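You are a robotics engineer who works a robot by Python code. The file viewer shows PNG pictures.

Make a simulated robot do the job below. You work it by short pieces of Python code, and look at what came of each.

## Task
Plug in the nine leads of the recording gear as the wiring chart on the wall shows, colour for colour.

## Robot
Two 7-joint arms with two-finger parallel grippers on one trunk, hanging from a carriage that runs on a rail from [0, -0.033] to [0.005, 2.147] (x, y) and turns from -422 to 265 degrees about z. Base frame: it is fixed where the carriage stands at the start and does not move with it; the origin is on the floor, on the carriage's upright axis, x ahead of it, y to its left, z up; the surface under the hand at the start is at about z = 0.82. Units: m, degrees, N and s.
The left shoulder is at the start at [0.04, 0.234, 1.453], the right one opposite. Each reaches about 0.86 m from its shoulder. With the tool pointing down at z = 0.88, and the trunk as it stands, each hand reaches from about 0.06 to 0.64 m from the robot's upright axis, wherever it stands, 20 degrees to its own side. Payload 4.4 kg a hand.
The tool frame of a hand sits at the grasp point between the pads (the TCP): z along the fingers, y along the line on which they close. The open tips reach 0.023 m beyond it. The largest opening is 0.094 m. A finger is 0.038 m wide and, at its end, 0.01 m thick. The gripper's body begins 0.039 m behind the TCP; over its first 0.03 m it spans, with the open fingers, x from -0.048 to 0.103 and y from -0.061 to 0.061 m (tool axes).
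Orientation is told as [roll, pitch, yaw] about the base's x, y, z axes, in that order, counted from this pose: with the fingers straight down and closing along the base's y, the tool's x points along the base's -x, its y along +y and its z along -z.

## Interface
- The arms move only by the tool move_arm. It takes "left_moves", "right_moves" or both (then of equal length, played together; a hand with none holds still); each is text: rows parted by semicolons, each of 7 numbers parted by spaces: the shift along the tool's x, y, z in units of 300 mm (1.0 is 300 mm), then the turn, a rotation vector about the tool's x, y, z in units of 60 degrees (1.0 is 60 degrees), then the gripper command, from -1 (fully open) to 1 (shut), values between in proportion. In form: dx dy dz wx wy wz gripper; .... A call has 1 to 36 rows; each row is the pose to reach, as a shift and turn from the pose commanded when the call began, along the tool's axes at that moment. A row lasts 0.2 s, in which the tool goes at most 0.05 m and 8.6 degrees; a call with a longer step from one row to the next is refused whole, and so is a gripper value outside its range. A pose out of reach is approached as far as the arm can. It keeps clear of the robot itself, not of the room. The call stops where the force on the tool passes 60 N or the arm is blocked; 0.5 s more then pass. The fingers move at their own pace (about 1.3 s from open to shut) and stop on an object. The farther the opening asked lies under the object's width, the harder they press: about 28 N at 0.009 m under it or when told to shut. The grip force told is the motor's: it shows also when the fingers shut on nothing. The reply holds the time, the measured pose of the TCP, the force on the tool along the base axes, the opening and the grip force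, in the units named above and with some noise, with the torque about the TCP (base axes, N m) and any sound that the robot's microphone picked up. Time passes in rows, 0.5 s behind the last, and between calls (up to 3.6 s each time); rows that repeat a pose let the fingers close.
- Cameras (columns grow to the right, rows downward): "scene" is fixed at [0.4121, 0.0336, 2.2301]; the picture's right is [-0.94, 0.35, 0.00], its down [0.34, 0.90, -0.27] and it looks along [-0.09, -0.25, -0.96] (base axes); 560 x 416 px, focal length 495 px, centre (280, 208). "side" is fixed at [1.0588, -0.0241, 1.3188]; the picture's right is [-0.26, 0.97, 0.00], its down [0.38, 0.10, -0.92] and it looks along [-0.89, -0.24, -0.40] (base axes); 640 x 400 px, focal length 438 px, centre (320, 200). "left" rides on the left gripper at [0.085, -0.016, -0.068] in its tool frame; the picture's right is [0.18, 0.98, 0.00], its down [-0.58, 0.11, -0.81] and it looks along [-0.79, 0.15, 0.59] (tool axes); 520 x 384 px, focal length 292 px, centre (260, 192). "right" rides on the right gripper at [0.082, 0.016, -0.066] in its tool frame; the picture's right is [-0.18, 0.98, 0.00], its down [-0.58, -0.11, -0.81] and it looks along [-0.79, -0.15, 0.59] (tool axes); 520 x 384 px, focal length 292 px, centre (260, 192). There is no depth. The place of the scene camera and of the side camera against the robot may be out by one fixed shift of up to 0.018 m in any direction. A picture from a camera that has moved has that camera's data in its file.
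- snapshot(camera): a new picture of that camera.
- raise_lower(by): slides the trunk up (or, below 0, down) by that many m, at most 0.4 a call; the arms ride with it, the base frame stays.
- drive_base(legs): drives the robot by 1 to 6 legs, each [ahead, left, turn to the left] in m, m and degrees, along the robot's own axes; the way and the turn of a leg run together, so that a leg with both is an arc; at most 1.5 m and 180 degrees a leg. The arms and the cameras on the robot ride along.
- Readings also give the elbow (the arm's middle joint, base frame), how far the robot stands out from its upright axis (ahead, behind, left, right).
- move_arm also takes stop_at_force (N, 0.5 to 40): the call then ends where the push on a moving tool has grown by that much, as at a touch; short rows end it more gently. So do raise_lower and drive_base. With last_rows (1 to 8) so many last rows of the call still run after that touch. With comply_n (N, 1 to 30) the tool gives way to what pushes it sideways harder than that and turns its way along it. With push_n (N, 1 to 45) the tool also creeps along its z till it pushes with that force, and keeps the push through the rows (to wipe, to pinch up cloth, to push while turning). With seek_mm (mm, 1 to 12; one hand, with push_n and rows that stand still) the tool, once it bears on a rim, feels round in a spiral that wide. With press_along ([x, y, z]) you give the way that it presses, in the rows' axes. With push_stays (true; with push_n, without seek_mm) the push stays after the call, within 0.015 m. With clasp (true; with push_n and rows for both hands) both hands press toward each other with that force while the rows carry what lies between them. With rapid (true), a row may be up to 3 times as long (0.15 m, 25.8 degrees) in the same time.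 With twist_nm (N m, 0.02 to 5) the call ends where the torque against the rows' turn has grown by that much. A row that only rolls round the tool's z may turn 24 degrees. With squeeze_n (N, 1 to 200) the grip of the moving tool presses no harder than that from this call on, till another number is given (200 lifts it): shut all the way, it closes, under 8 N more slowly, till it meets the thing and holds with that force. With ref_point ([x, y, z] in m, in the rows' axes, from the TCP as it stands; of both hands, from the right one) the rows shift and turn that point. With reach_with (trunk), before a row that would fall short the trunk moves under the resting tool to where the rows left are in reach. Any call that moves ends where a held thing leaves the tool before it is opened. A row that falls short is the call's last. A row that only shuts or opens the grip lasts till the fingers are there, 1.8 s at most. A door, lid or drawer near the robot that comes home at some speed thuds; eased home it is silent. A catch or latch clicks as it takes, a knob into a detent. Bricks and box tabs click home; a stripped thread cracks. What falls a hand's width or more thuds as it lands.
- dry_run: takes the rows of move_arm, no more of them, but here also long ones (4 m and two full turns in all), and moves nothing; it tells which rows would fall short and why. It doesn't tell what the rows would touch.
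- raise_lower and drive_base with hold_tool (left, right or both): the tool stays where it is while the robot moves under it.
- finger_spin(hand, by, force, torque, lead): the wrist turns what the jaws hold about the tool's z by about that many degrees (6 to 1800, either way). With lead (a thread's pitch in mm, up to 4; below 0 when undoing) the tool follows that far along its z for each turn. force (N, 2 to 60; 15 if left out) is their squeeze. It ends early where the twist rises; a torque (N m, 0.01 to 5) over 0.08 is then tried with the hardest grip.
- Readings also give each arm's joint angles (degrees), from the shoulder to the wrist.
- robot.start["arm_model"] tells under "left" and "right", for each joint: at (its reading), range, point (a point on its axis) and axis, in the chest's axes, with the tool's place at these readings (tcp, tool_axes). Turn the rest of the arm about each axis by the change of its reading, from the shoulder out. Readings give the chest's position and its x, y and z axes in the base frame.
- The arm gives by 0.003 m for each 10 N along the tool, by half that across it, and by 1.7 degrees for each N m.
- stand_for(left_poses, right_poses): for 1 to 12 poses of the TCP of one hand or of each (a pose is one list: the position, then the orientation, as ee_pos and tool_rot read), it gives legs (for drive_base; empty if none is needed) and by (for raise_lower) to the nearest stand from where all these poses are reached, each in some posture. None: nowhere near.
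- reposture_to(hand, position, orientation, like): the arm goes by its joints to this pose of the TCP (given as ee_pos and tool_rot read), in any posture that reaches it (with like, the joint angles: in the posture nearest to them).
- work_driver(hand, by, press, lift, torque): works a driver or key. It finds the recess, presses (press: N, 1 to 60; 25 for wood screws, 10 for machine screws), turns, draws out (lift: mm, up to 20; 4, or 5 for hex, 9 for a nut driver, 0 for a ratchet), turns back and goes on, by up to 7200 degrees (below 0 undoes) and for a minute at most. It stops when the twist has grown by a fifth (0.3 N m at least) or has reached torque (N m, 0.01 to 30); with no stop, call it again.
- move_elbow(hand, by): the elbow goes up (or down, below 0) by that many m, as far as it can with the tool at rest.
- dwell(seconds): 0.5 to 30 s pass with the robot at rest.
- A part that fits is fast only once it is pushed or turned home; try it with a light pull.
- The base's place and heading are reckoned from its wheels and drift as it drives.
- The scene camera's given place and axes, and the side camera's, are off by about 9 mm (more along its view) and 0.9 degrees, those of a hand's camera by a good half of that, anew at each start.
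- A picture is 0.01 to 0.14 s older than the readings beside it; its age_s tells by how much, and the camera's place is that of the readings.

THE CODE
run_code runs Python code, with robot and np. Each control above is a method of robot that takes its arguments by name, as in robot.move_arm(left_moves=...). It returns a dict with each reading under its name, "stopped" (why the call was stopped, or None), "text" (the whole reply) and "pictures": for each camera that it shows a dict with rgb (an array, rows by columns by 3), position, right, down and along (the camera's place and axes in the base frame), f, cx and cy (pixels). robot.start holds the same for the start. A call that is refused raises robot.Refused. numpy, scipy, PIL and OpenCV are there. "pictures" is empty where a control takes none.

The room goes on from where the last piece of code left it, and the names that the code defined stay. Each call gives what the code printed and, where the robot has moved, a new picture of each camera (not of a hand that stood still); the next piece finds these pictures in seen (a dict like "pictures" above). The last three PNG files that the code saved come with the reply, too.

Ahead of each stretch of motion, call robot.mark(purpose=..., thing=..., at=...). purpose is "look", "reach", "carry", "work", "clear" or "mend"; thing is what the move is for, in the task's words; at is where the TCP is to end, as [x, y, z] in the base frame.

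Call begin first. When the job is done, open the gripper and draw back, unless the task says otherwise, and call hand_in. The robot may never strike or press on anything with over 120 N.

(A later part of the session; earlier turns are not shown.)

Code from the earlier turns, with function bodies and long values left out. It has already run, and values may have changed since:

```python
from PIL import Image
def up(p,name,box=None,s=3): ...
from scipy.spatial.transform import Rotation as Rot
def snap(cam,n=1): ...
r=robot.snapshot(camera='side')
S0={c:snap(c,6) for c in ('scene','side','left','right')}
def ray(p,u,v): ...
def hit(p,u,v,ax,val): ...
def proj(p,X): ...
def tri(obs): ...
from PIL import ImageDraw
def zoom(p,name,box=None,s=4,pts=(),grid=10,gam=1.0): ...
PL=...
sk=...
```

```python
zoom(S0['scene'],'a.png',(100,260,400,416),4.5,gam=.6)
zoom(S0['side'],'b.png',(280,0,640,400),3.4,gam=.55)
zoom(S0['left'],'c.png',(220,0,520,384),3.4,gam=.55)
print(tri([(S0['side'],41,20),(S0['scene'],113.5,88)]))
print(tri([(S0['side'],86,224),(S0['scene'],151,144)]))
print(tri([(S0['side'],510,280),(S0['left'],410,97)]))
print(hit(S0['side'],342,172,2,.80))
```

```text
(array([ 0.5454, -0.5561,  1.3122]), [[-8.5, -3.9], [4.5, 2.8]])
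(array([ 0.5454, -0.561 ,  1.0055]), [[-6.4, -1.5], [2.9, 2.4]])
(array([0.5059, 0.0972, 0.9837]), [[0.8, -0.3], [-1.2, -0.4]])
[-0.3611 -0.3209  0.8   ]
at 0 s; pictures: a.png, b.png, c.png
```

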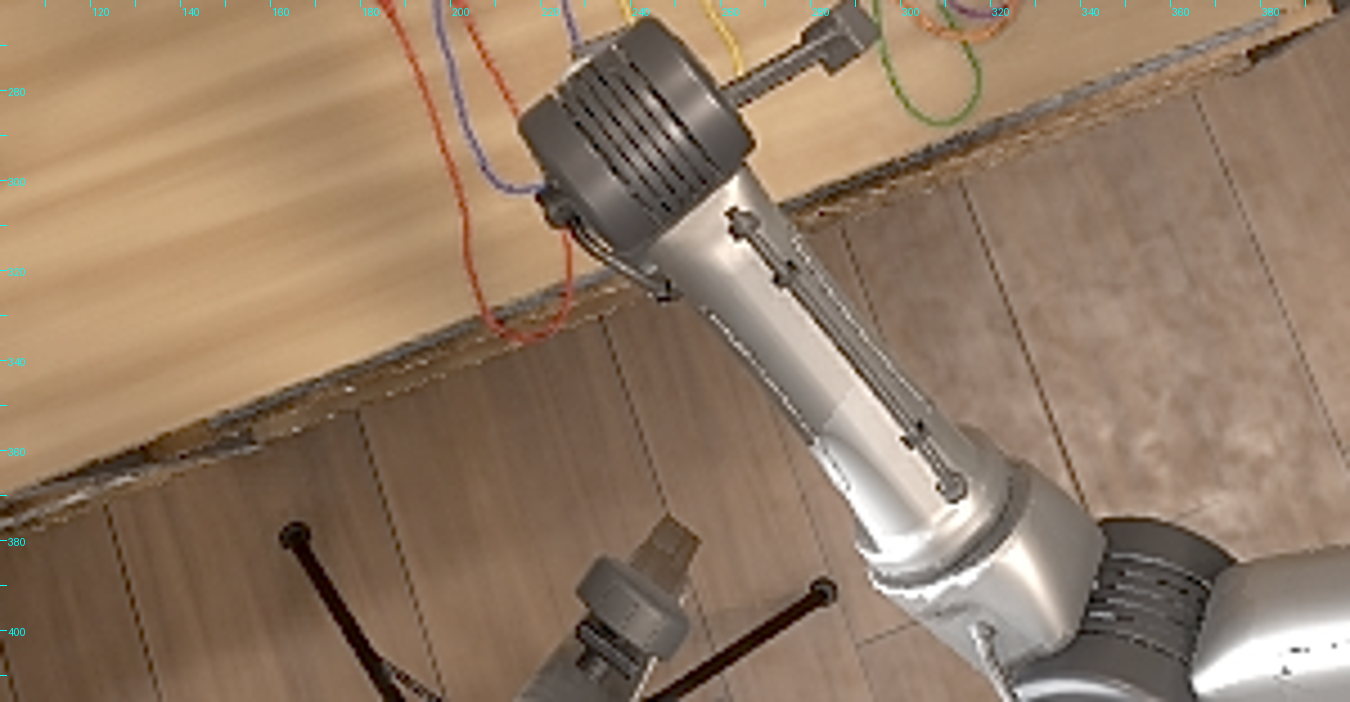

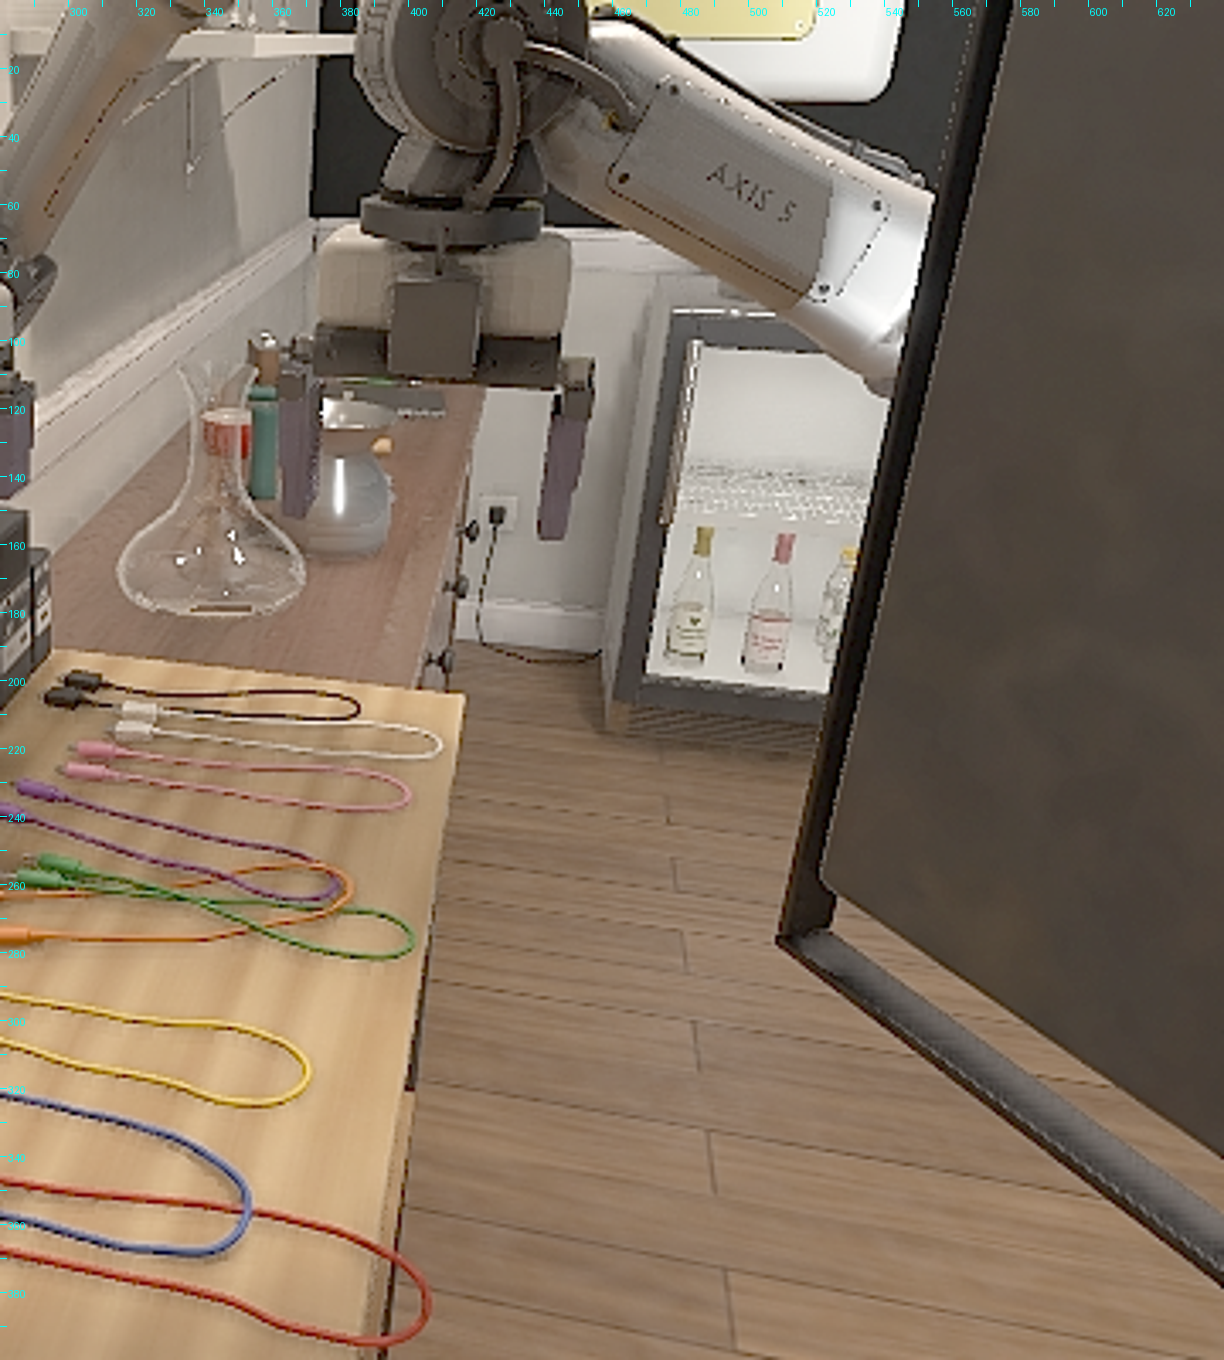

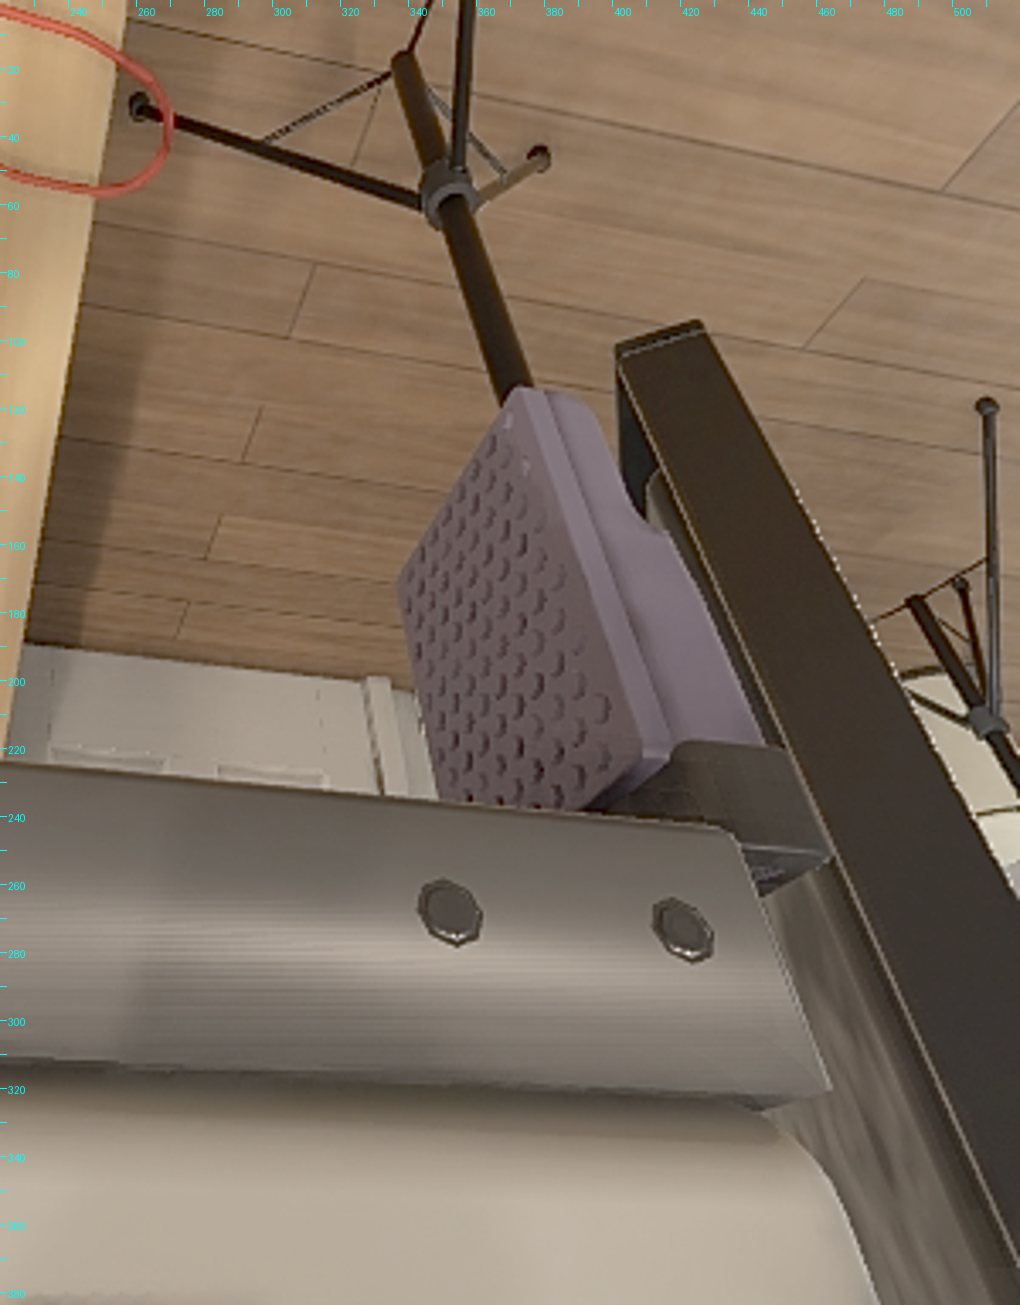

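```python
from scipy.optimize import least_squares
AM=robot.start['arm_model']
def fk(hand,q,full=False):
    m=AM[hand]; R=np.eye(3); t=np.zeros(3); pts=[]
    for i in range(7):
        a=np.array(m['axis'][i]);p=np.array(m['point'][i])
        pts.append(R@p+t)
        Ri=Rot.from_rotvec(a/np.linalg.norm(a)*np.radians(q[i]-m['at'][i])).as_matrix()
        t=R@(p-Ri@p)+t; R=R@Ri
    P=R@np.array(m['tcp'])+t; Rt=R@np.array(m['tool_axes']).T
    return (P,Rt,pts) if full else (P,Rt)
R0=np.diag([-1.,1,-1])
def rpy2R(r): return Rot.from_euler('xyz',r,degrees=True).as_matrix()@R0
def R2rpy(R): return Rot.from_matrix(R@R0.T).as_euler('xyz',degrees=True)
def ori(tilt,yaw=0,roll=0):
    # fingers lean toward the wall by tilt; yaw about z from facing the wall; roll about the plug axis
    return Rot.from_euler('z',-90+yaw,degrees=True).as_matrix()@Rot.from_euler('x',roll,degrees=True).as_matrix()@Rot.from_euler('y',-tilt,degrees=True).as_matrix()@R0
print(ori(20),R2rpy(ori(20)))
def ik(hand,P,R,q0,head,cz,cy=0):
    Rc=Rot.from_euler('z',head,degrees=True).as_matrix(); c=np.array([0,cy,cz])
    Pc=Rc.T@(P-c); Rr=Rc.T@R; rg=np.array(AM[hand]['range']); mid=rg.mean(1); hw=(rg[:,1]-rg[:,0])/2
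    def f(q):
        p,r=fk(hand,q); return np.r_[(p-Pc)*100,Rot.from_matrix(r@Rr.T).as_rotvec()*30,((q-mid)/hw)**2*.1]
    s=least_squares(f,np.clip(q0,rg[:,0]+1,rg[:,1]-1),bounds=(rg[:,0],rg[:,1]))
    p,r,pts=fk(hand,s.x,True)
    return s.x,np.linalg.norm(p-Pc),Rc@pts[3]+c,np.min(hw-abs(s.x-mid))
for head,cz in [(-90,1.453),(-75,1.453),(-60,1.453),(-75,1.40)]:
    print(head,cz); q=np.array(AM['left']['at'])
    for x,y,z,t in [(-0.09,-.39,.88,27),(0.05,-.29,.85,27),(.2,-.39,.88,9),(.35,-.3,.845,9),(.59,-.39,.88,9),(.59,-.26,.845,9)]:
        q,e,el,mg=ik('left',np.array([x,y,z]),ori(t),q,head,cz); print('  ',x,y,np.round(q),round(e,4),el,round(mg))
print(robot.stand_for(left_poses=[[x,y,z,*R2rpy(ori(t))] for x,y,z,t in [(-0.09,-.39,.88,27),(0.05,-.29,.85,27),(.2,-.39,.88,9),(.35,-.3,.845,9),(.59,-.39,.88,9),(.59,-.26,.845,9)]]))
```

```text
[[-0.      1.      0.    ]
 [ 0.9397  0.     -0.342 ]
 [-0.342   0.     -0.9397]] [  0. -20. -90.]
-90 1.453
   -0.09 -0.39 [ 20.  -2. -69.  72.  -8. -71.  72.] 0.0 [ 0.1941 -0.1759  1.105 ] 21
   0.05 -0.29 [ -1.  17. -60.  94. -17. -67.  67.] 0.0 [ 0.3172 -0.052   1.0867] 40
   0.2 -0.39 [ 21.  36. -65.  93.  28. -68.  56.] 0.0 [ 0.4324 -0.1688  1.1608] 47
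   0.35 -0.3 [  6.  53. -58.  95.  29. -50.  50.] 0.0 [ 0.5171 -0.0812  1.209 ] 49
   0.59 -0.39 [ 12.  56. -39.  61.  69. -46.  -7.] 0.0 [ 0.5336 -0.1095  1.2367] 59
   0.59 -0.26 [  0.  66. -54.  72.  74. -25.   3.] 0.0 [ 0.5672 -0.0586  1.2797] 66
-75 1.453
   -0.09 -0.39 [ 21. -12. -75.  61.  -7. -65.  64.] 0.0 [ 0.1656 -0.136   1.1195] 11
   0.05 -0.29 [  5.  11. -67.  88. -14. -64.  57.] 0.0 [ 0.2886 -0.0107  1.0823] 34
   0.2 -0.39 [ 30.  23. -72.  83.  30. -69.  46.] 0.0 [ 0.3981 -0.1282  1.1487] 46
   0.35 -0.3 [ 17.  40. -61.  88.  32. -57.  33.] 0.0 [ 0.4764 -0.02    1.1667] 56
   0.59 -0.39 [ 32.  38. -45.  47.  59. -55. -17.] 0.0 [ 0.4887 -0.0992  1.202 ] 45
   0.59 -0.26 [ 14.  50. -45.  65.  62. -45. -11.] 0.0 [0.5223 0.0118 1.2091] 63
-60 1.453
   -0.09 -0.39 [ 18. -23. -80.  49.  -8. -58.  56.] 0.0 [ 0.1265 -0.0996  1.1388] 0
   0.05 -0.29 [  8.   4. -72.  81. -11. -60.  48.] 0.0 [0.2511 0.0259 1.0826] 27
   0.2 -0.39 [ 35.   8. -77.  70.  32. -67.  35.] 0.0 [ 0.3519 -0.0961  1.1486] 31
   0.35 -0.3 [ 26.  26. -67.  77.  34. -60.  20.] 0.0 [0.4279 0.0097 1.1466] 49
   0.59 -0.39 [ 50.  10. -23.  10.  34. -52. -40.] 0.0069 [ 0.4168 -0.1536  1.2341] 8
   0.59 -0.26 [ 45.  15. -48.   2.  70. -45. -55.] 0.0357 [ 0.425  -0.1205  1.2098] 0
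-75 1.4
   -0.09 -0.39 [ 23. -10. -76.  73.  -4. -75.  63.] 0.0 [ 0.1846 -0.1438  1.0668] 13
   0.05 -0.29 [  5.  12. -66.  98. -12. -72.  54.] 0.0 [ 0.2988 -0.0073  1.0306] 35
   0.2 -0.39 [ 36.  27. -76.  93.  35. -74.  51.] 0.0 [ 0.4274 -0.1445  1.1223] 41
   0.35 -0.3 [ 20.  46. -64.  98.  35. -62.  38.] 0.0 [ 0.5053 -0.0208  1.1407] 46
   0.59 -0.39 [ 33.  46. -51.  61.  62. -58.  -8.] 0.0 [ 0.5247 -0.0761  1.1794] 57
   0.59 -0.26 [ 16.  59. -50.  77.  63. -47.  -2.] 0.0 [0.5535 0.0269 1.198 ] 67
{'stopped': None, 'text': 'legs: [[-0.0001, -0.0303, 0.0], [0.0, 0.0, -60.0]]\nby: -0.3', 'legs': [[-0.0001, -0.0303, 0.0], [0.0, 0.0, -60.0]], 'by': -0.3, 'pictures': {}}
at 0 s; pictures: scene, side
```

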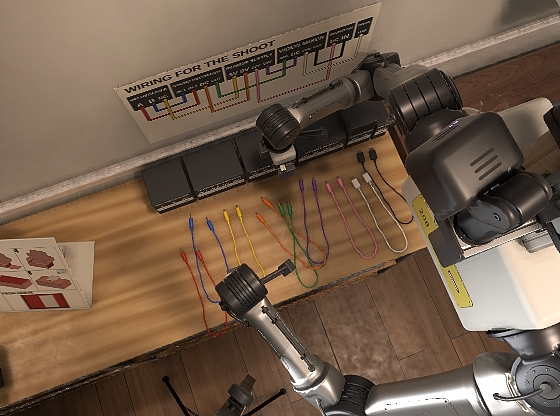

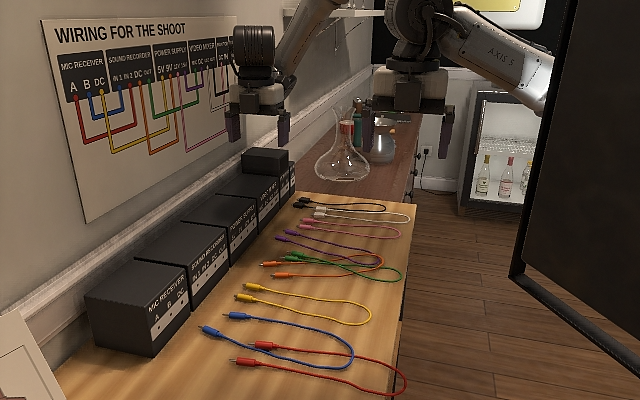

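```python
from scipy.spatial.transform import Slerp
LAST=dict(robot.start); LOG=[]
def pose(hand='left',r=None):
    r=r or LAST; return np.array(r[hand+'_ee_pos']),rpy2R(r[hand+'_tool_rot'])
def g_of(w): return float(np.clip(1-2*w/0.094,-1,1))
def mkrows(P0,Rb,poses,grips):
    out=[]
    for (P,R),g in zip(poses,grips):
        d=Rb.T@(P-P0)/.3; w=np.degrees(Rot.from_matrix(Rb.T@R).as_rotvec())/60
        out.append(' '.join('%.5f'%v for v in [*d,*w,g]))
    return '; '.join(out)
def path(P0,Rb,wps,vmax=.04,blend=.03,acc=.014,vend=.004,wmax=7.):
    # wps: list of (P,R); rounded corners, eased ends; returns row poses
    Ps=[np.array(P0)]+[np.array(w[0],float) for w in wps]; Rs=[Rb]+[w[1] for w in wps]
    rv=[Rot.from_matrix(R@Rb.T).as_rotvec()*(vmax/np.radians(wmax)) for R in Rs]
    V=[np.r_[p,r] for p,r in zip(Ps,rv)]
    pts=[V[0]]
    for i in range(1,len(V)-1):
        a,b,c=V[i-1],V[i],V[i+1]; la,lc=np.linalg.norm(b-a),np.linalg.norm(c-b)
        if la<1e-6 or lc<1e-6: continue
        A=b+(a-b)*min(blend/la,.5); C=b+(c-b)*min(blend/lc,.5)
        for t in np.linspace(0,1,12): pts.append((1-t)**2*A+2*t*(1-t)*b+t*t*C)
    pts.append(V[-1]); pts=np.array(pts)
    s=np.r_[0,np.cumsum(np.linalg.norm(np.diff(pts,axis=0),axis=1))]; L=s[-1]
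    n=1
    while True:
        st=np.minimum(vmax,np.minimum(acc*(np.arange(n)+.7),vend+acc*.8*np.arange(n)[::-1]))
        if st.sum()>=L: break
        n+=1
    ss=np.cumsum(st)*L/st.sum()
    out=[]
    for x in ss:
        v=np.array([np.interp(x,s,pts[:,k]) for k in range(6)])
        out.append((v[:3],Rot.from_rotvec(v[3:]/(vmax/np.radians(wmax))).as_matrix()@Rb))
    return out
def brief(r,hand='left'):
    print('t',r['time_s'],'pos',r[hand+'_ee_pos'],'rot',r[hand+'_tool_rot'],'F',r[hand+'_wrist_force'],'M',r[hand+'_moment'],'w',r[hand+'_grip_width'],r[hand+'_finger_force'],'el',r[hand+'_elbow'],'stop',r['stopped'])
    ex={k:v for k,v in r.items() if k not in robot.start and k!='pictures'}
    if ex: print('   ',ex)
def upd(r,hand='left',show=True):
    global LAST
    LAST=r; LOG.append({k:v for k,v in r.items() if k!='pictures'})
    if show: brief(r,hand)
    return r
def go(wps,g,hand='left',hold=0,dry=False,pk={},**kw):
    P0,Rb=pose(hand); ps=path(P0,Rb,wps,**pk); ps+= [ps[-1]]*hold
    gs=[g(i,len(ps)) if callable(g) else g for i in range(len(ps))]
    rows=mkrows(P0,Rb,ps,gs)
    if dry: return robot.dry_run(**{hand+'_moves':rows})['text']
    return upd(robot.move_arm(**{hand+'_moves':rows},**kw),hand)
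Pr,Rr=pose('right'); T=np.array([0.275,-0.305,1.11])
print(go([(T,Rr)],-1,'right',dry=True))
robot.mark(purpose='clear',thing='idle right hand, away from the wall before the turn',at=T.tolist())
r=go([(T,Rr)],-1,'right'); print(r['text'])
```

```text
every row is in reach
t 1.4 pos [0.2711, -0.3026, 1.1084] rot [0.1, 0.1, 0.0] F [0.3, 0.2, 0.4] M [0.0, 0.01, 0.01] w 0.0941 0.1 el [0.0151, -0.4755, 1.1667] stop None
    {"right joints allow a turn about the tool's z of": [130.0, -230.0], 'the right forearm leant on something, up to 15 N': ''}
time_s: 1.4
left_ee_pos: [0.4429, -0.0621, 1.1634]
left_tool_rot: [0.1, 0.0, 0.0]
left_wrist_force: [0.4, -0.3, -0.3]
left_moment: [-0.02, 0.01, -0.02]
left_grip_width: 0.0938
left_finger_force: 0.1
left_joint angles: [46.6, 1.3, -58.9, 95.5, 44.1, -115.2, 70.8]
left_elbow: [0.3243, 0.2159, 1.2073]
right_ee_pos: [0.2711, -0.3026, 1.1084]
right_tool_rot: [0.1, 0.1, 0.0]
right_wrist_force: [0.3, 0.2, 0.4]
right_moment: [0.0, 0.01, 0.01]
right_grip_width: 0.0941
right_finger_force: 0.1
right_joint angles: [-11.3, 40.5, -6.9, 139.6, 41.5, -113.1, 37.1]
right_elbow: [0.0151, -0.4755, 1.1667]
right joints allow a turn about the tool's z of: [130.0, -230.0]
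the right forearm leant on something, up to 15 N
trunk travel left (down, up): [-0.59, 0.18]
robot x, y, heading: [-0.0037, -0.0005, 0.1]
stands out: [0.492, 0.094, 0.306, 0.553]
chest position: [-0.0005, 0.0016, 1.453]
chest axes: [[1.0, -0.0005, -0.0008], [0.0005, 1.0, 0.0019], [0.0008, -0.0019, 1.0]]
at 1 s; pictures: scene, right, side
```

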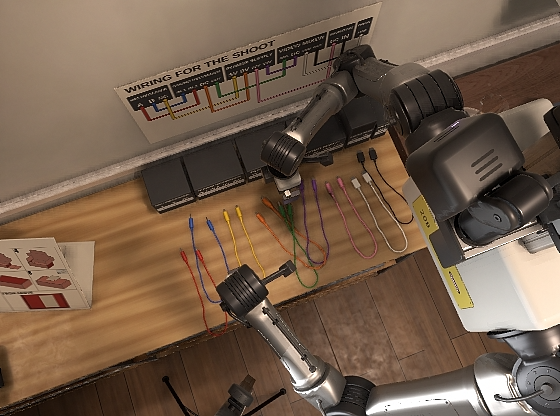

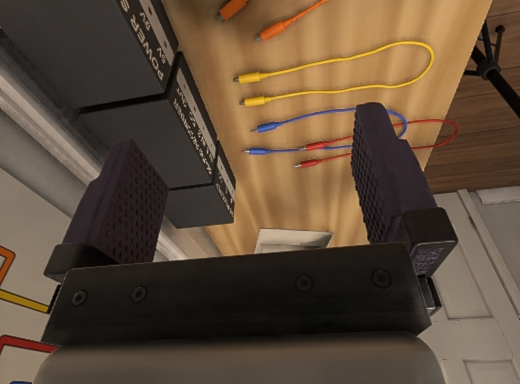

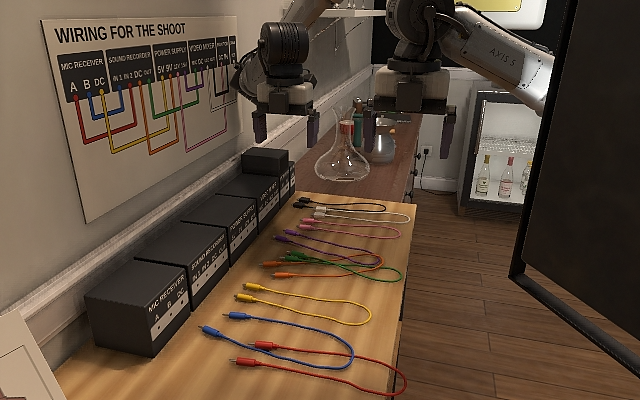

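```python
robot.mark(purpose='mend',thing='right elbow off the wall',at=LAST['right_ee_pos'])
r=upd(robot.move_elbow(hand='right',by=-0.025),'right'); print(r['stands out'],r['chest position'],r['right_joint angles'])
```

```text
t 2.3 pos [0.2738, -0.3066, 1.1091] rot [0.0, 0.0, 0.1] F [0.1, 0.5, -0.1] M [0.0, 0.01, 0.02] w 0.0941 0.0 el [0.0084, -0.4624, 1.1547] stop None
    {'the right forearm leant on something, up to 15 N': ''}
[0.493, 0.094, 0.305, 0.542] [-0.0003, -0.0008, 1.4531] [-11.7, 37.9, -5.1, 139.5, 39.9, -115.0, 34.5]
at 2 s; pictures: scene, right, side
```

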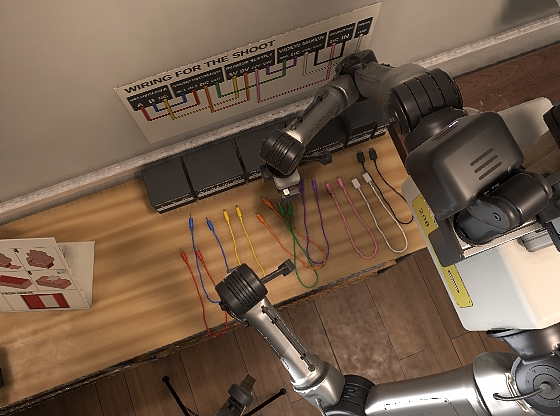

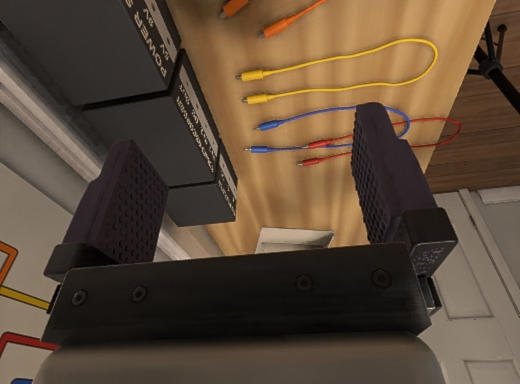

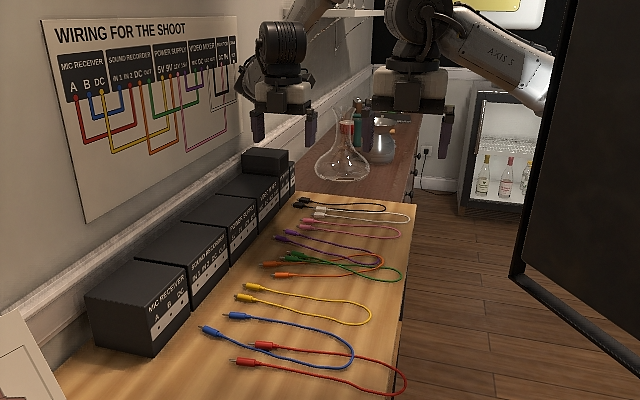

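```python
R1={'right':snap('right',4),'side':snap('side',4),'scene':snap('scene',4)}
robot.mark(purpose='reach',thing='stand facing the recording gear',at=[-0.063,-0.414,1.163])
r=upd(robot.drive_base(legs=[[0,0.03,0],[0,0,-90]])); print(r['text'])
```

```text
t 7.0 pos [-0.068, -0.4131, 1.1628] rot [0.0, 0.1, -90.5] F [-0.3, 0.3, -0.1] M [0.0, -0.03, 0.0] w 0.0938 0.1 el [0.2127, -0.2947, 1.2076] stop None
time_s: 7.0
left_ee_pos: [-0.068, -0.4131, 1.1628]
left_tool_rot: [0.0, 0.1, -90.5]
left_wrist_force: [-0.3, 0.3, -0.1]
left_moment: [0.0, -0.03, 0.0]
left_grip_width: 0.0938
left_finger_force: 0.1
left_joint angles: [46.6, 1.3, -59.0, 95.4, 44.1, -115.1, 70.8]
left_elbow: [0.2127, -0.2947, 1.2076]
right_ee_pos: [-0.3086, -0.2403, 1.1095]
right_tool_rot: [0.1, 0.0, -90.5]
right_wrist_force: [0.0, -1.4, 0.3]
right_moment: [-0.01, -0.01, -0.02]
right_grip_width: 0.0941
right_finger_force: 0.0
right_joint angles: [-11.7, 37.9, -5.1, 139.5, 39.9, -114.9, 34.5]
right_elbow: [-0.4622, 0.0245, 1.1566]
trunk travel left (down, up): [-0.59, 0.18]
robot x, y, heading: [0.0022, 0.0288, -90.5]
stands out: [0.493, 0.094, 0.305, 0.542]
chest position: [0.0005, 0.0298, 1.4531]
chest axes: [[-0.0091, -1.0, 0.0001], [1.0, -0.0091, 0.0001], [-0.0001, 0.0001, 1.0]]
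at 7 s; pictures: scene, right, left, side
```

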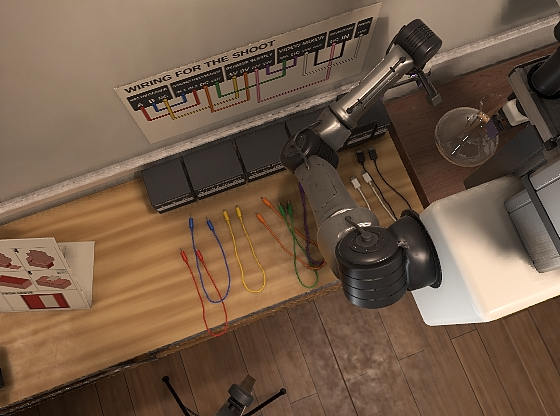

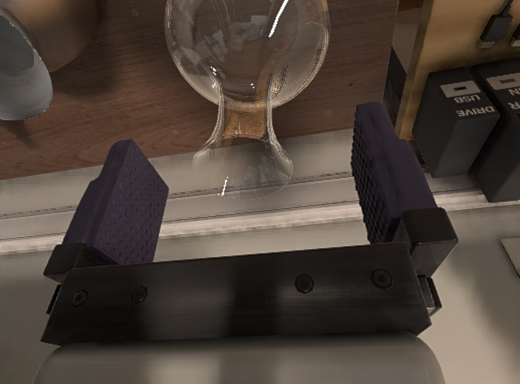

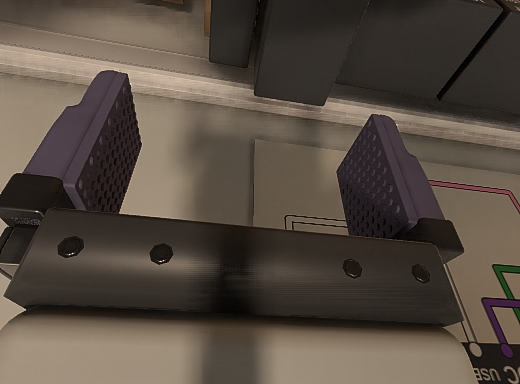

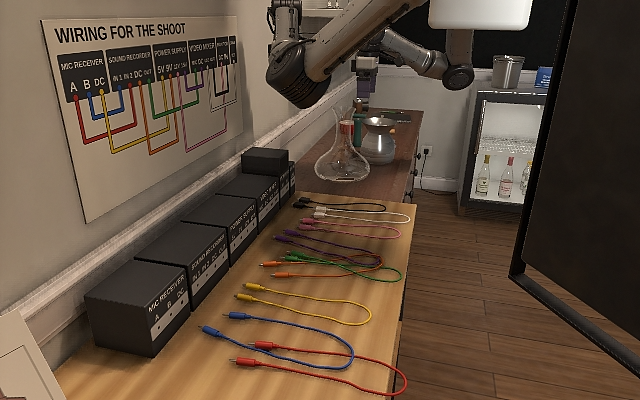

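```python
VIEWS=[]
def look(n=4,tag=''):
    p=snap('left',n); p['tag']=tag; p['tcp']=pose(); p['w']=LAST['left_grip_width']; VIEWS.append(p); return p
look(4,'afterturn')
T=np.array([0.06,-0.27,0.96])
wps=[(np.array([0.02,-0.30,1.06]),ori(5)),(T,ori(10))]
print(go(wps,-1,dry=True))
robot.mark(purpose='reach',thing='purple lead, first plug (view on the way in)',at=T.tolist())
r=go(wps,-1); print(r['left_joint angles'],r['chest position'],r['right_ee_pos'])
p=look(6,'v1')
def flip(p,name,box=None,s=2.7,pts=(),gam=.7,grid=20):
    # upright view of the hand camera; labels give raw pixel coordinates
    a=p['rgb']; H,W=a.shape[:2]
    if gam!=1: a=(255*(a/255.)**gam).astype(np.uint8)
    box=tuple(int(b) for b in (box or (0,0,W,H)))
    im=Image.fromarray(a).crop(box); im=im.resize((int(im.width*s),int(im.height*s)),Image.BICUBIC).rotate(180)
    d=ImageDraw.Draw(im); X=lambda x:(box[2]-x)*s; Y=lambda y:(box[3]-y)*s
    for x in range((box[0]//grid+1)*grid,box[2],grid): d.line([(X(x),0),(X(x),6)],fill=(0,255,255)); d.text((X(x)+2,6),str(x),fill=(0,255,255))
    for y in range((box[1]//grid+1)*grid,box[3],grid): d.line([(0,Y(y)),(6,Y(y))],fill=(0,255,255)); d.text((8,Y(y)-4),str(y),fill=(0,255,255))
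    for q in pts:
        x,y=X(q[0]),Y(q[1]); d.line([(x-4,y),(x+4,y)],fill=(0,255,0)); d.line([(x,y-4),(x,y+4)],fill=(0,255,0))
    if name: im.save(name)
    return im
flip(p,'a.png',(0,0,520,260))
```

```text
every row is in reach
t 9.4 pos [0.0601, -0.2708, 0.9602] rot [-0.1, -10.0, -90.1] F [0.1, 0.0, 0.2] M [0.01, 0.02, -0.01] w 0.0938 0.1 el [0.3841, -0.202, 1.1642] stop None
    {"left joints allow a turn about the tool's z of": [310.0, -150.0]}
[32.5, 28.2, -87.1, 112.9, 23.9, -86.1, 86.0] [0.0006, 0.0307, 1.4539] [-0.3087, -0.2402, 1.1096]
at 9 s; pictures: scene, left, side, a.png
```

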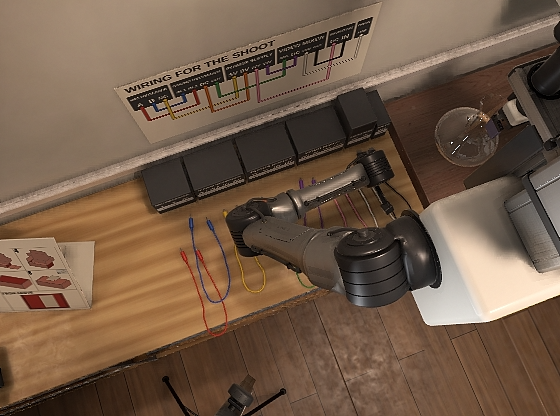

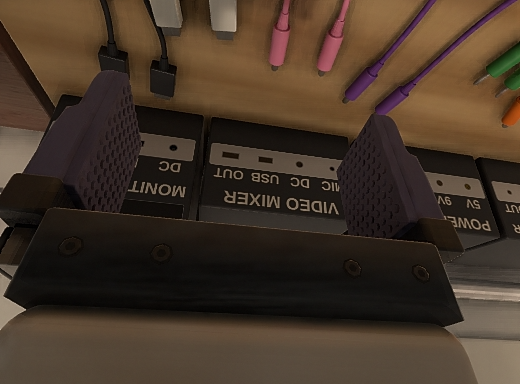

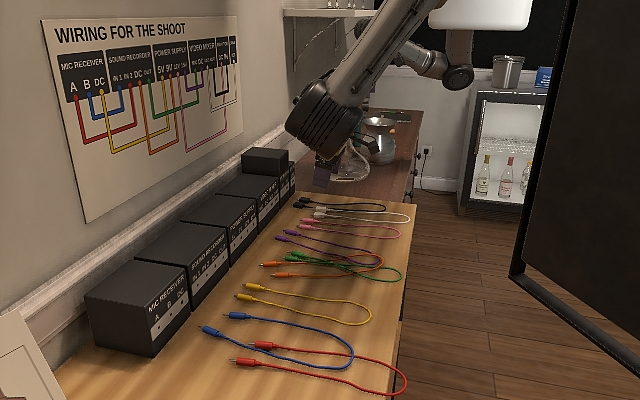

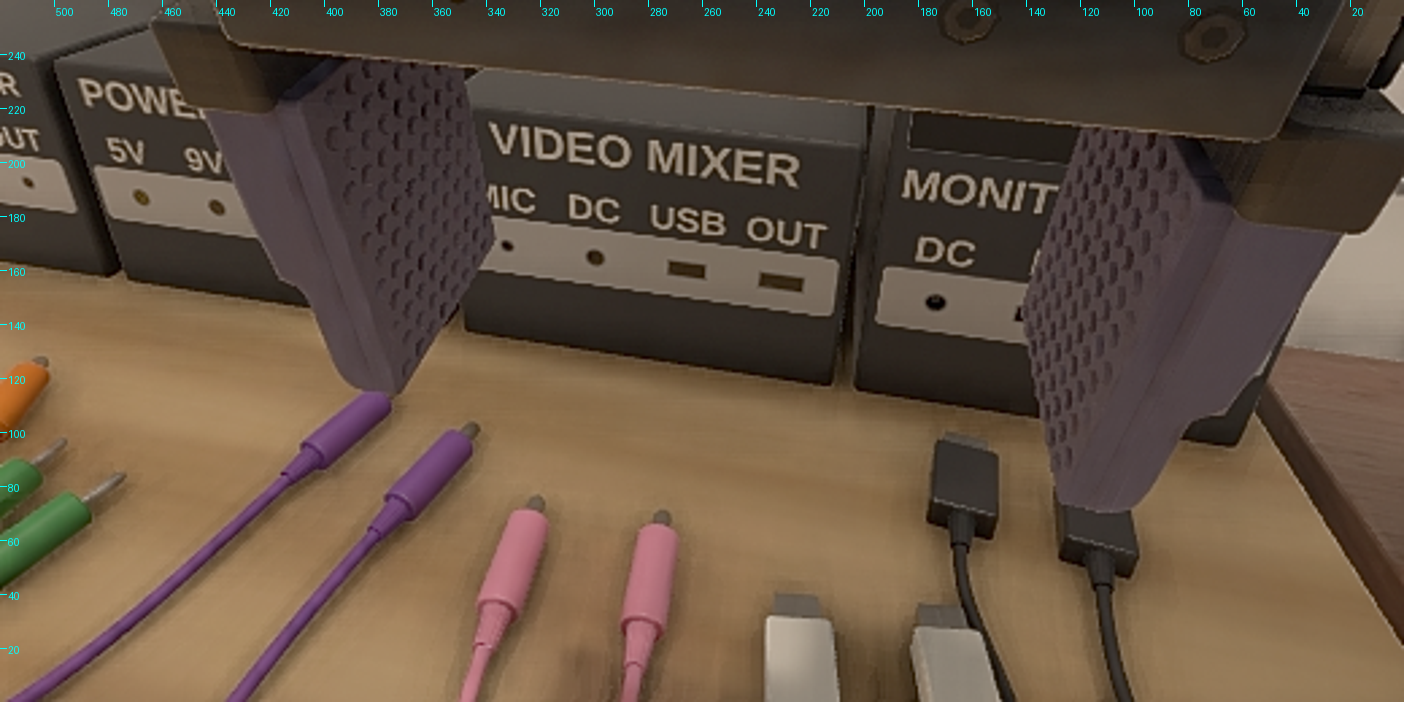

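```python
zoom(S0['left'],'a.png',(55,60,165,260),7,gam=.6)
zoom(S0['left'],'b.png',(320,100,440,290),7,gam=.6)
flip(p,'c.png',(130,10,400,200),5.2,grid=10)
P,R=p['tcp']; print(R.T@(p['position']-P),[R.T@p[k] for k in('right','down','along')])
for i in range(4):
    q=snap('left'); print(q['position'],q['along'],q['right'])
```

```text
[ 0.0856 -0.015  -0.0671] [array([0.184 , 0.9829, 0.0016]), array([-0.5809,  0.11  , -0.8065]), array([-0.7928,  0.1475,  0.5913])]
[ 0.0454 -0.1748  1.0114] [ 0.1449 -0.8837 -0.4449] [ 0.9832  0.1789 -0.0352]
[ 0.0454 -0.1748  1.0114] [ 0.1449 -0.8837 -0.4449] [ 0.9832  0.1789 -0.0352]
[ 0.0454 -0.1748  1.0114] [ 0.1449 -0.8837 -0.4449] [ 0.9832  0.1789 -0.0352]
[ 0.0454 -0.1748  1.0114] [ 0.1449 -0.8837 -0.4449] [ 0.9832  0.1789 -0.0352]
at 9 s; pictures: a.png, b.png, c.png
```

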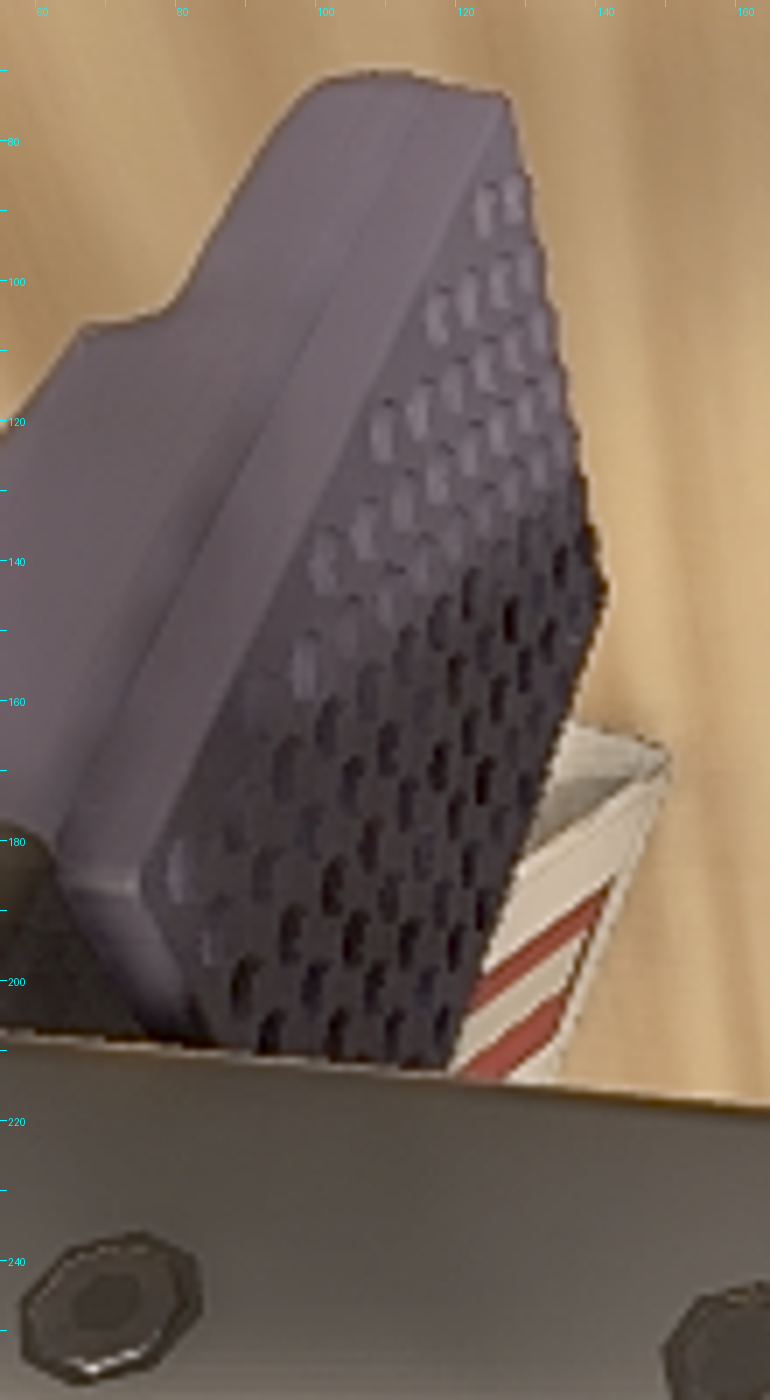

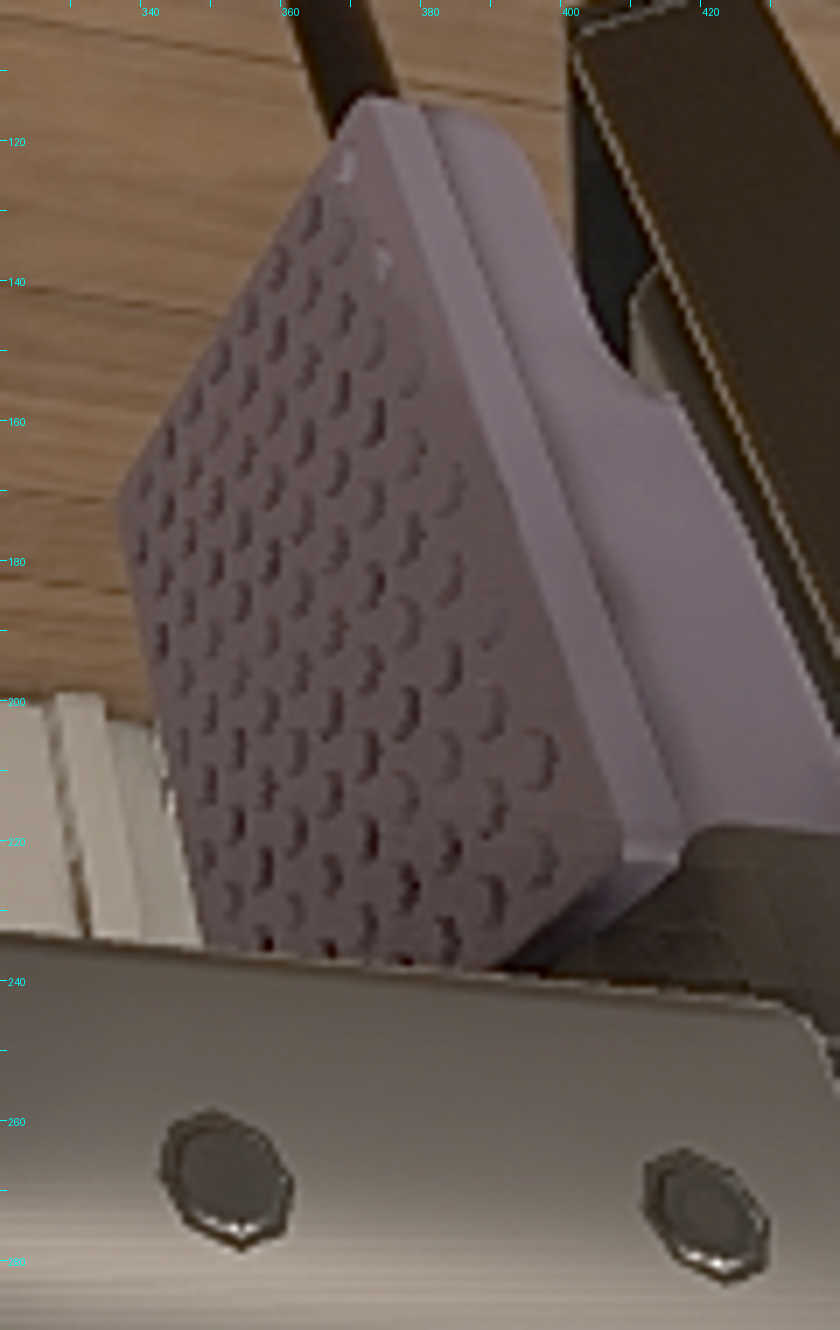

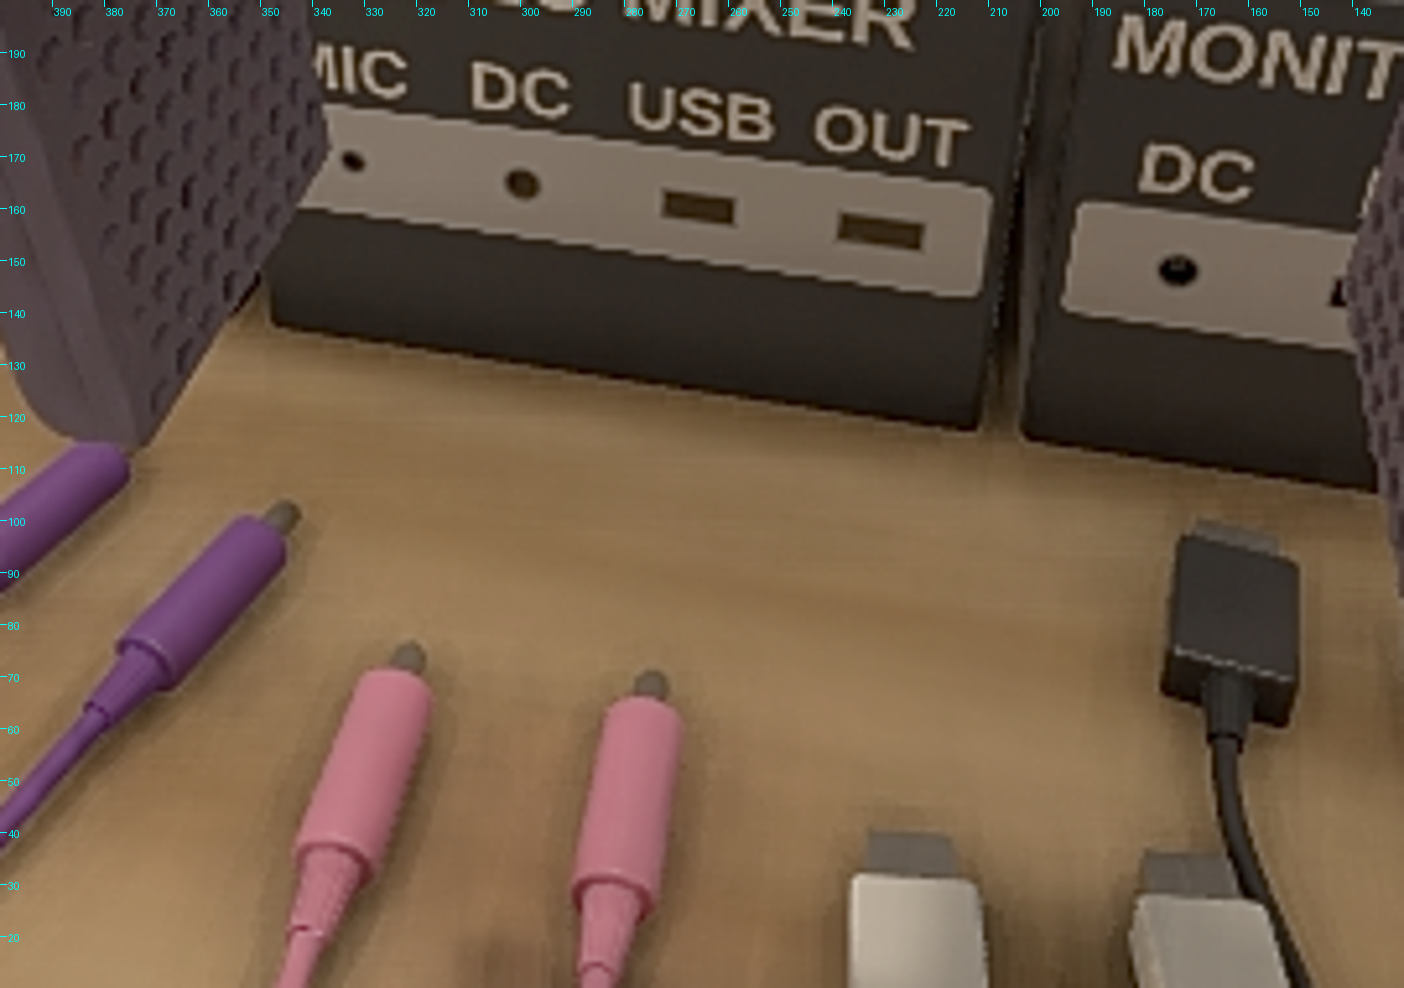

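```python
def camR(p):
    M=np.c_[p['right'],p['down'],p['along']]; U,_,V=np.linalg.svd(M); return U@V
# nominal mount in the tool frame
MT=np.array([0.0850,-0.0157,-0.0675])
a=-MT/np.linalg.norm(MT); print(a)
def mount_obs():
    o=[]
    for q,(P,R) in [(S0['left'],pose('left',robot.start))]+[(v,v['tcp']) for v in VIEWS]:
        o.append((R.T@(q['position']-P),R.T@camR(q)))
    return np.mean([x[0] for x in o],0),Rot.from_matrix([x[1] for x in o]).mean().as_matrix(),[x[0] for x in o]
MT,MR,o=mount_obs(); print(MT,MR,o)
F=292.3
def pj(Xt,t,Rm):
    d=(np.array(Xt)-t)@Rm; return np.stack([260+F*d[...,0]/d[...,2],192+F*d[...,1]/d[...,2]],-1)
def finger_res(t,Rm,z):
    hw,xr,xf,zt,zb,sx,sz,sa,sb=z
    X=[(xr,-hw,zt),(xf,-hw,zt),(xr,-hw,zb),(xr,hw,zt),(xf,hw,zt),(xr,hw,zb),(sx,-sa,sz),(sx,sa,sz),(sx,-sb,sz),(sx,sb,sz)]
    U=[(127.6,72.1),(142.0,145.4),(74.1,186.0),(372.7,112.6),(336.6,171.9),(409.4,221.7),(70.9,246.9),(420.9,273.6),(161.6,253.8),(352.4,268.4)]
    r=list(((pj(X,t,Rm)-U)/.6).ravel())
    for s,u in((-1,(118.9,212.9)),(1,(349,235))):
        A,B=pj([(xf,s*hw,zt),(xf,s*hw,-.01)],t,Rm); n=(B-A)/np.linalg.norm(B-A); r.append((n[0]*(u[1]-A[1])-n[1]*(u[0]-A[0]))/.6)
    r+=[(hw-.0472)/.0005,(xr-.019)/.0005,(xf+.019)/.0005,(zt-.023)/.0005,(sx-.025)/.01,(sz+.045)/.01]
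    return np.array(r)
Z0=[.0472,.019,-.019,.023,-.02,.025,-.045,.04,.02]
def f(x):
    return np.r_[finger_res(MT+x[:3],Rot.from_rotvec(x[3:6]).as_matrix()@MR,x[6:]),x[:3]/.004,x[3:6]/.008]
s=least_squares(f,np.r_[np.zeros(6),Z0],x_scale=.001); print(s.x[:3],np.degrees(s.x[3:6]),s.x[6:],np.round(s.fun,1))
print(np.sqrt(np.diag(np.linalg.inv(s.jac.T@s.jac)))[:6])
CAL=s.x[:6].copy(); ZF=s.x[6:].copy()
def tool_of(p):
    R=camR(p)@MR.T; return p['position']-R@MT,R
def cal(p,c=None):
    c=CAL if c is None else c
    P,R=tool_of(p); Rc=R@Rot.from_rotvec(c[3:6]).as_matrix()@MR
    q=dict(p); q.update(position=P+R@(MT+c[:3]),right=Rc[:,0],down=Rc[:,1],along=Rc[:,2]); return q
q=cal(p)
fl=lambda x,y,box,s:(box[2]-x/s,box[3]-y/s)
B=(130,10,400,200)
for n,(x,y) in dict(MIC=(353,161),DC=(523,184),USB=(699,208),OUT=(880,232),mDC=(1178,270)).items(): print(n,hit(q,*fl(x,y,B,5.2),2,.86),hit(q,*fl(x,y,B,5.2),1,-.42))
for n,(x,y) in dict(c1=(273,324),c2=(978,431),c3=(1023,439)).items(): print(n,hit(q,*fl(x,y,B,5.2),2,.82))
for n,(x,y) in dict(pinkrear=(613,897),pinktip=(653,684),l=(573,890),r=(655,903),bl=(1175,652),br=(1294,677),fl=(1182,535),fr=(1298,562)).items(): print(n,hit(q,*fl(x,y,B,5.2),2,.826))
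```

```text
[-0.775   0.1432  0.6155]
[ 0.0855 -0.0152 -0.0674] [[ 0.1837 -0.5807 -0.7931]
 [ 0.983   0.1087  0.1481]
 [ 0.0003 -0.8068  0.5908]] [array([ 0.0846, -0.015 , -0.0674]), array([ 0.0864, -0.0158, -0.0677]), array([ 0.0856, -0.015 , -0.0671])]
[ 0.0005  0.0036 -0.0051] [ 0.1036 -0.3582 -0.1715] [ 0.0473  0.0187 -0.0187  0.0231 -0.0277  0.0263 -0.0473  0.0388  0.0213] [-0.1  0.4 -0.4  0.7 -0.1 -0.3 -0.1  0.3 -0.6 -1.3  0.8 -0.   0.  -0.4 -0.   0.5  0.  -0.2 -0.   0.2  0.6 -0.5  0.2 -0.6  0.6  0.2  0.1 -0.2  0.1  0.9 -1.3
  0.2 -0.8 -0.4]
[0.0009 0.0004 0.0011 0.0019 0.0045 0.0027]
MIC [ 0.1632 -0.4165  0.86  ] [ 0.1649 -0.42    0.8577]
DC [ 0.1282 -0.4163  0.86  ] [ 0.1294 -0.42    0.8576]
USB [ 0.0933 -0.4161  0.86  ] [ 0.094  -0.42    0.8575]
OUT [ 0.0586 -0.4161  0.86  ] [ 0.0588 -0.42    0.8575]
mDC [ 0.0041 -0.4166  0.86  ] [ 0.0035 -0.42    0.8578]
c1 [ 0.1822 -0.4126  0.82  ]
c2 [ 0.0358 -0.4122  0.82  ]
c3 [ 0.0271 -0.4119  0.82  ]
pinkrear [ 0.0804 -0.3005  0.826 ]
pinktip [ 0.083  -0.3351  0.826 ]
l [ 0.0859 -0.3003  0.826 ]
r [ 0.0748 -0.3008  0.826 ]
bl [ 0.0035 -0.3588  0.826 ]
br [-0.0145 -0.3578  0.826 ]
fl [ 0.0003 -0.3856  0.826 ]
fr [-0.0189 -0.3834  0.826 ]
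at 9 s; pictures: none, as the robot has not moved
```

```python
B1=(0,0,520,260)
a=hit(q,*fl(318,457,B1,2.7),2,.8255); b=hit(q,*fl(378,404,B1,2.7),2,.8255); print(a,b)
yaw_of=lambda d: np.degrees(np.arctan2(d[0],-d[1]))
print(yaw_of(b-a))
T=np.array([0.206,-0.312,0.895]); 
wps=[(T,ori(10,-12))]
robot.mark(purpose='reach',thing='purple lead, first plug',at=T.tolist())
r=go(wps,g_of(.034)); print(r['left_joint angles'],r['chest position'])
p=look(6,'v2'); q=cal(p); print(tool_of(p)[0],R2rpy(tool_of(p)[1]))
flip(p,'a.png',(0,0,520,260))
```

```text
[ 0.1941 -0.3347  0.8255] [ 0.1889 -0.3606  0.8255]
-11.22282694085127
t 11.5 pos [0.2062, -0.312, 0.8929] rot [0.4, -9.9, -101.7] F [-0.1, -0.2, 1.3] M [-0.02, 0.03, 0.0] w 0.0341 0.1 el [0.4729, -0.178, 1.214] stop None
    {"left joints allow a turn about the tool's z of": [280.0, -190.0]}
[34.0, 44.6, -89.6, 103.2, 28.4, -60.4, 64.3] [-0.0003, 0.0304, 1.4536]
[ 0.2042 -0.3118  0.8933] [   0.3566   -9.8587 -101.8257]
at 11 s; pictures: scene, left, side, a.png
```

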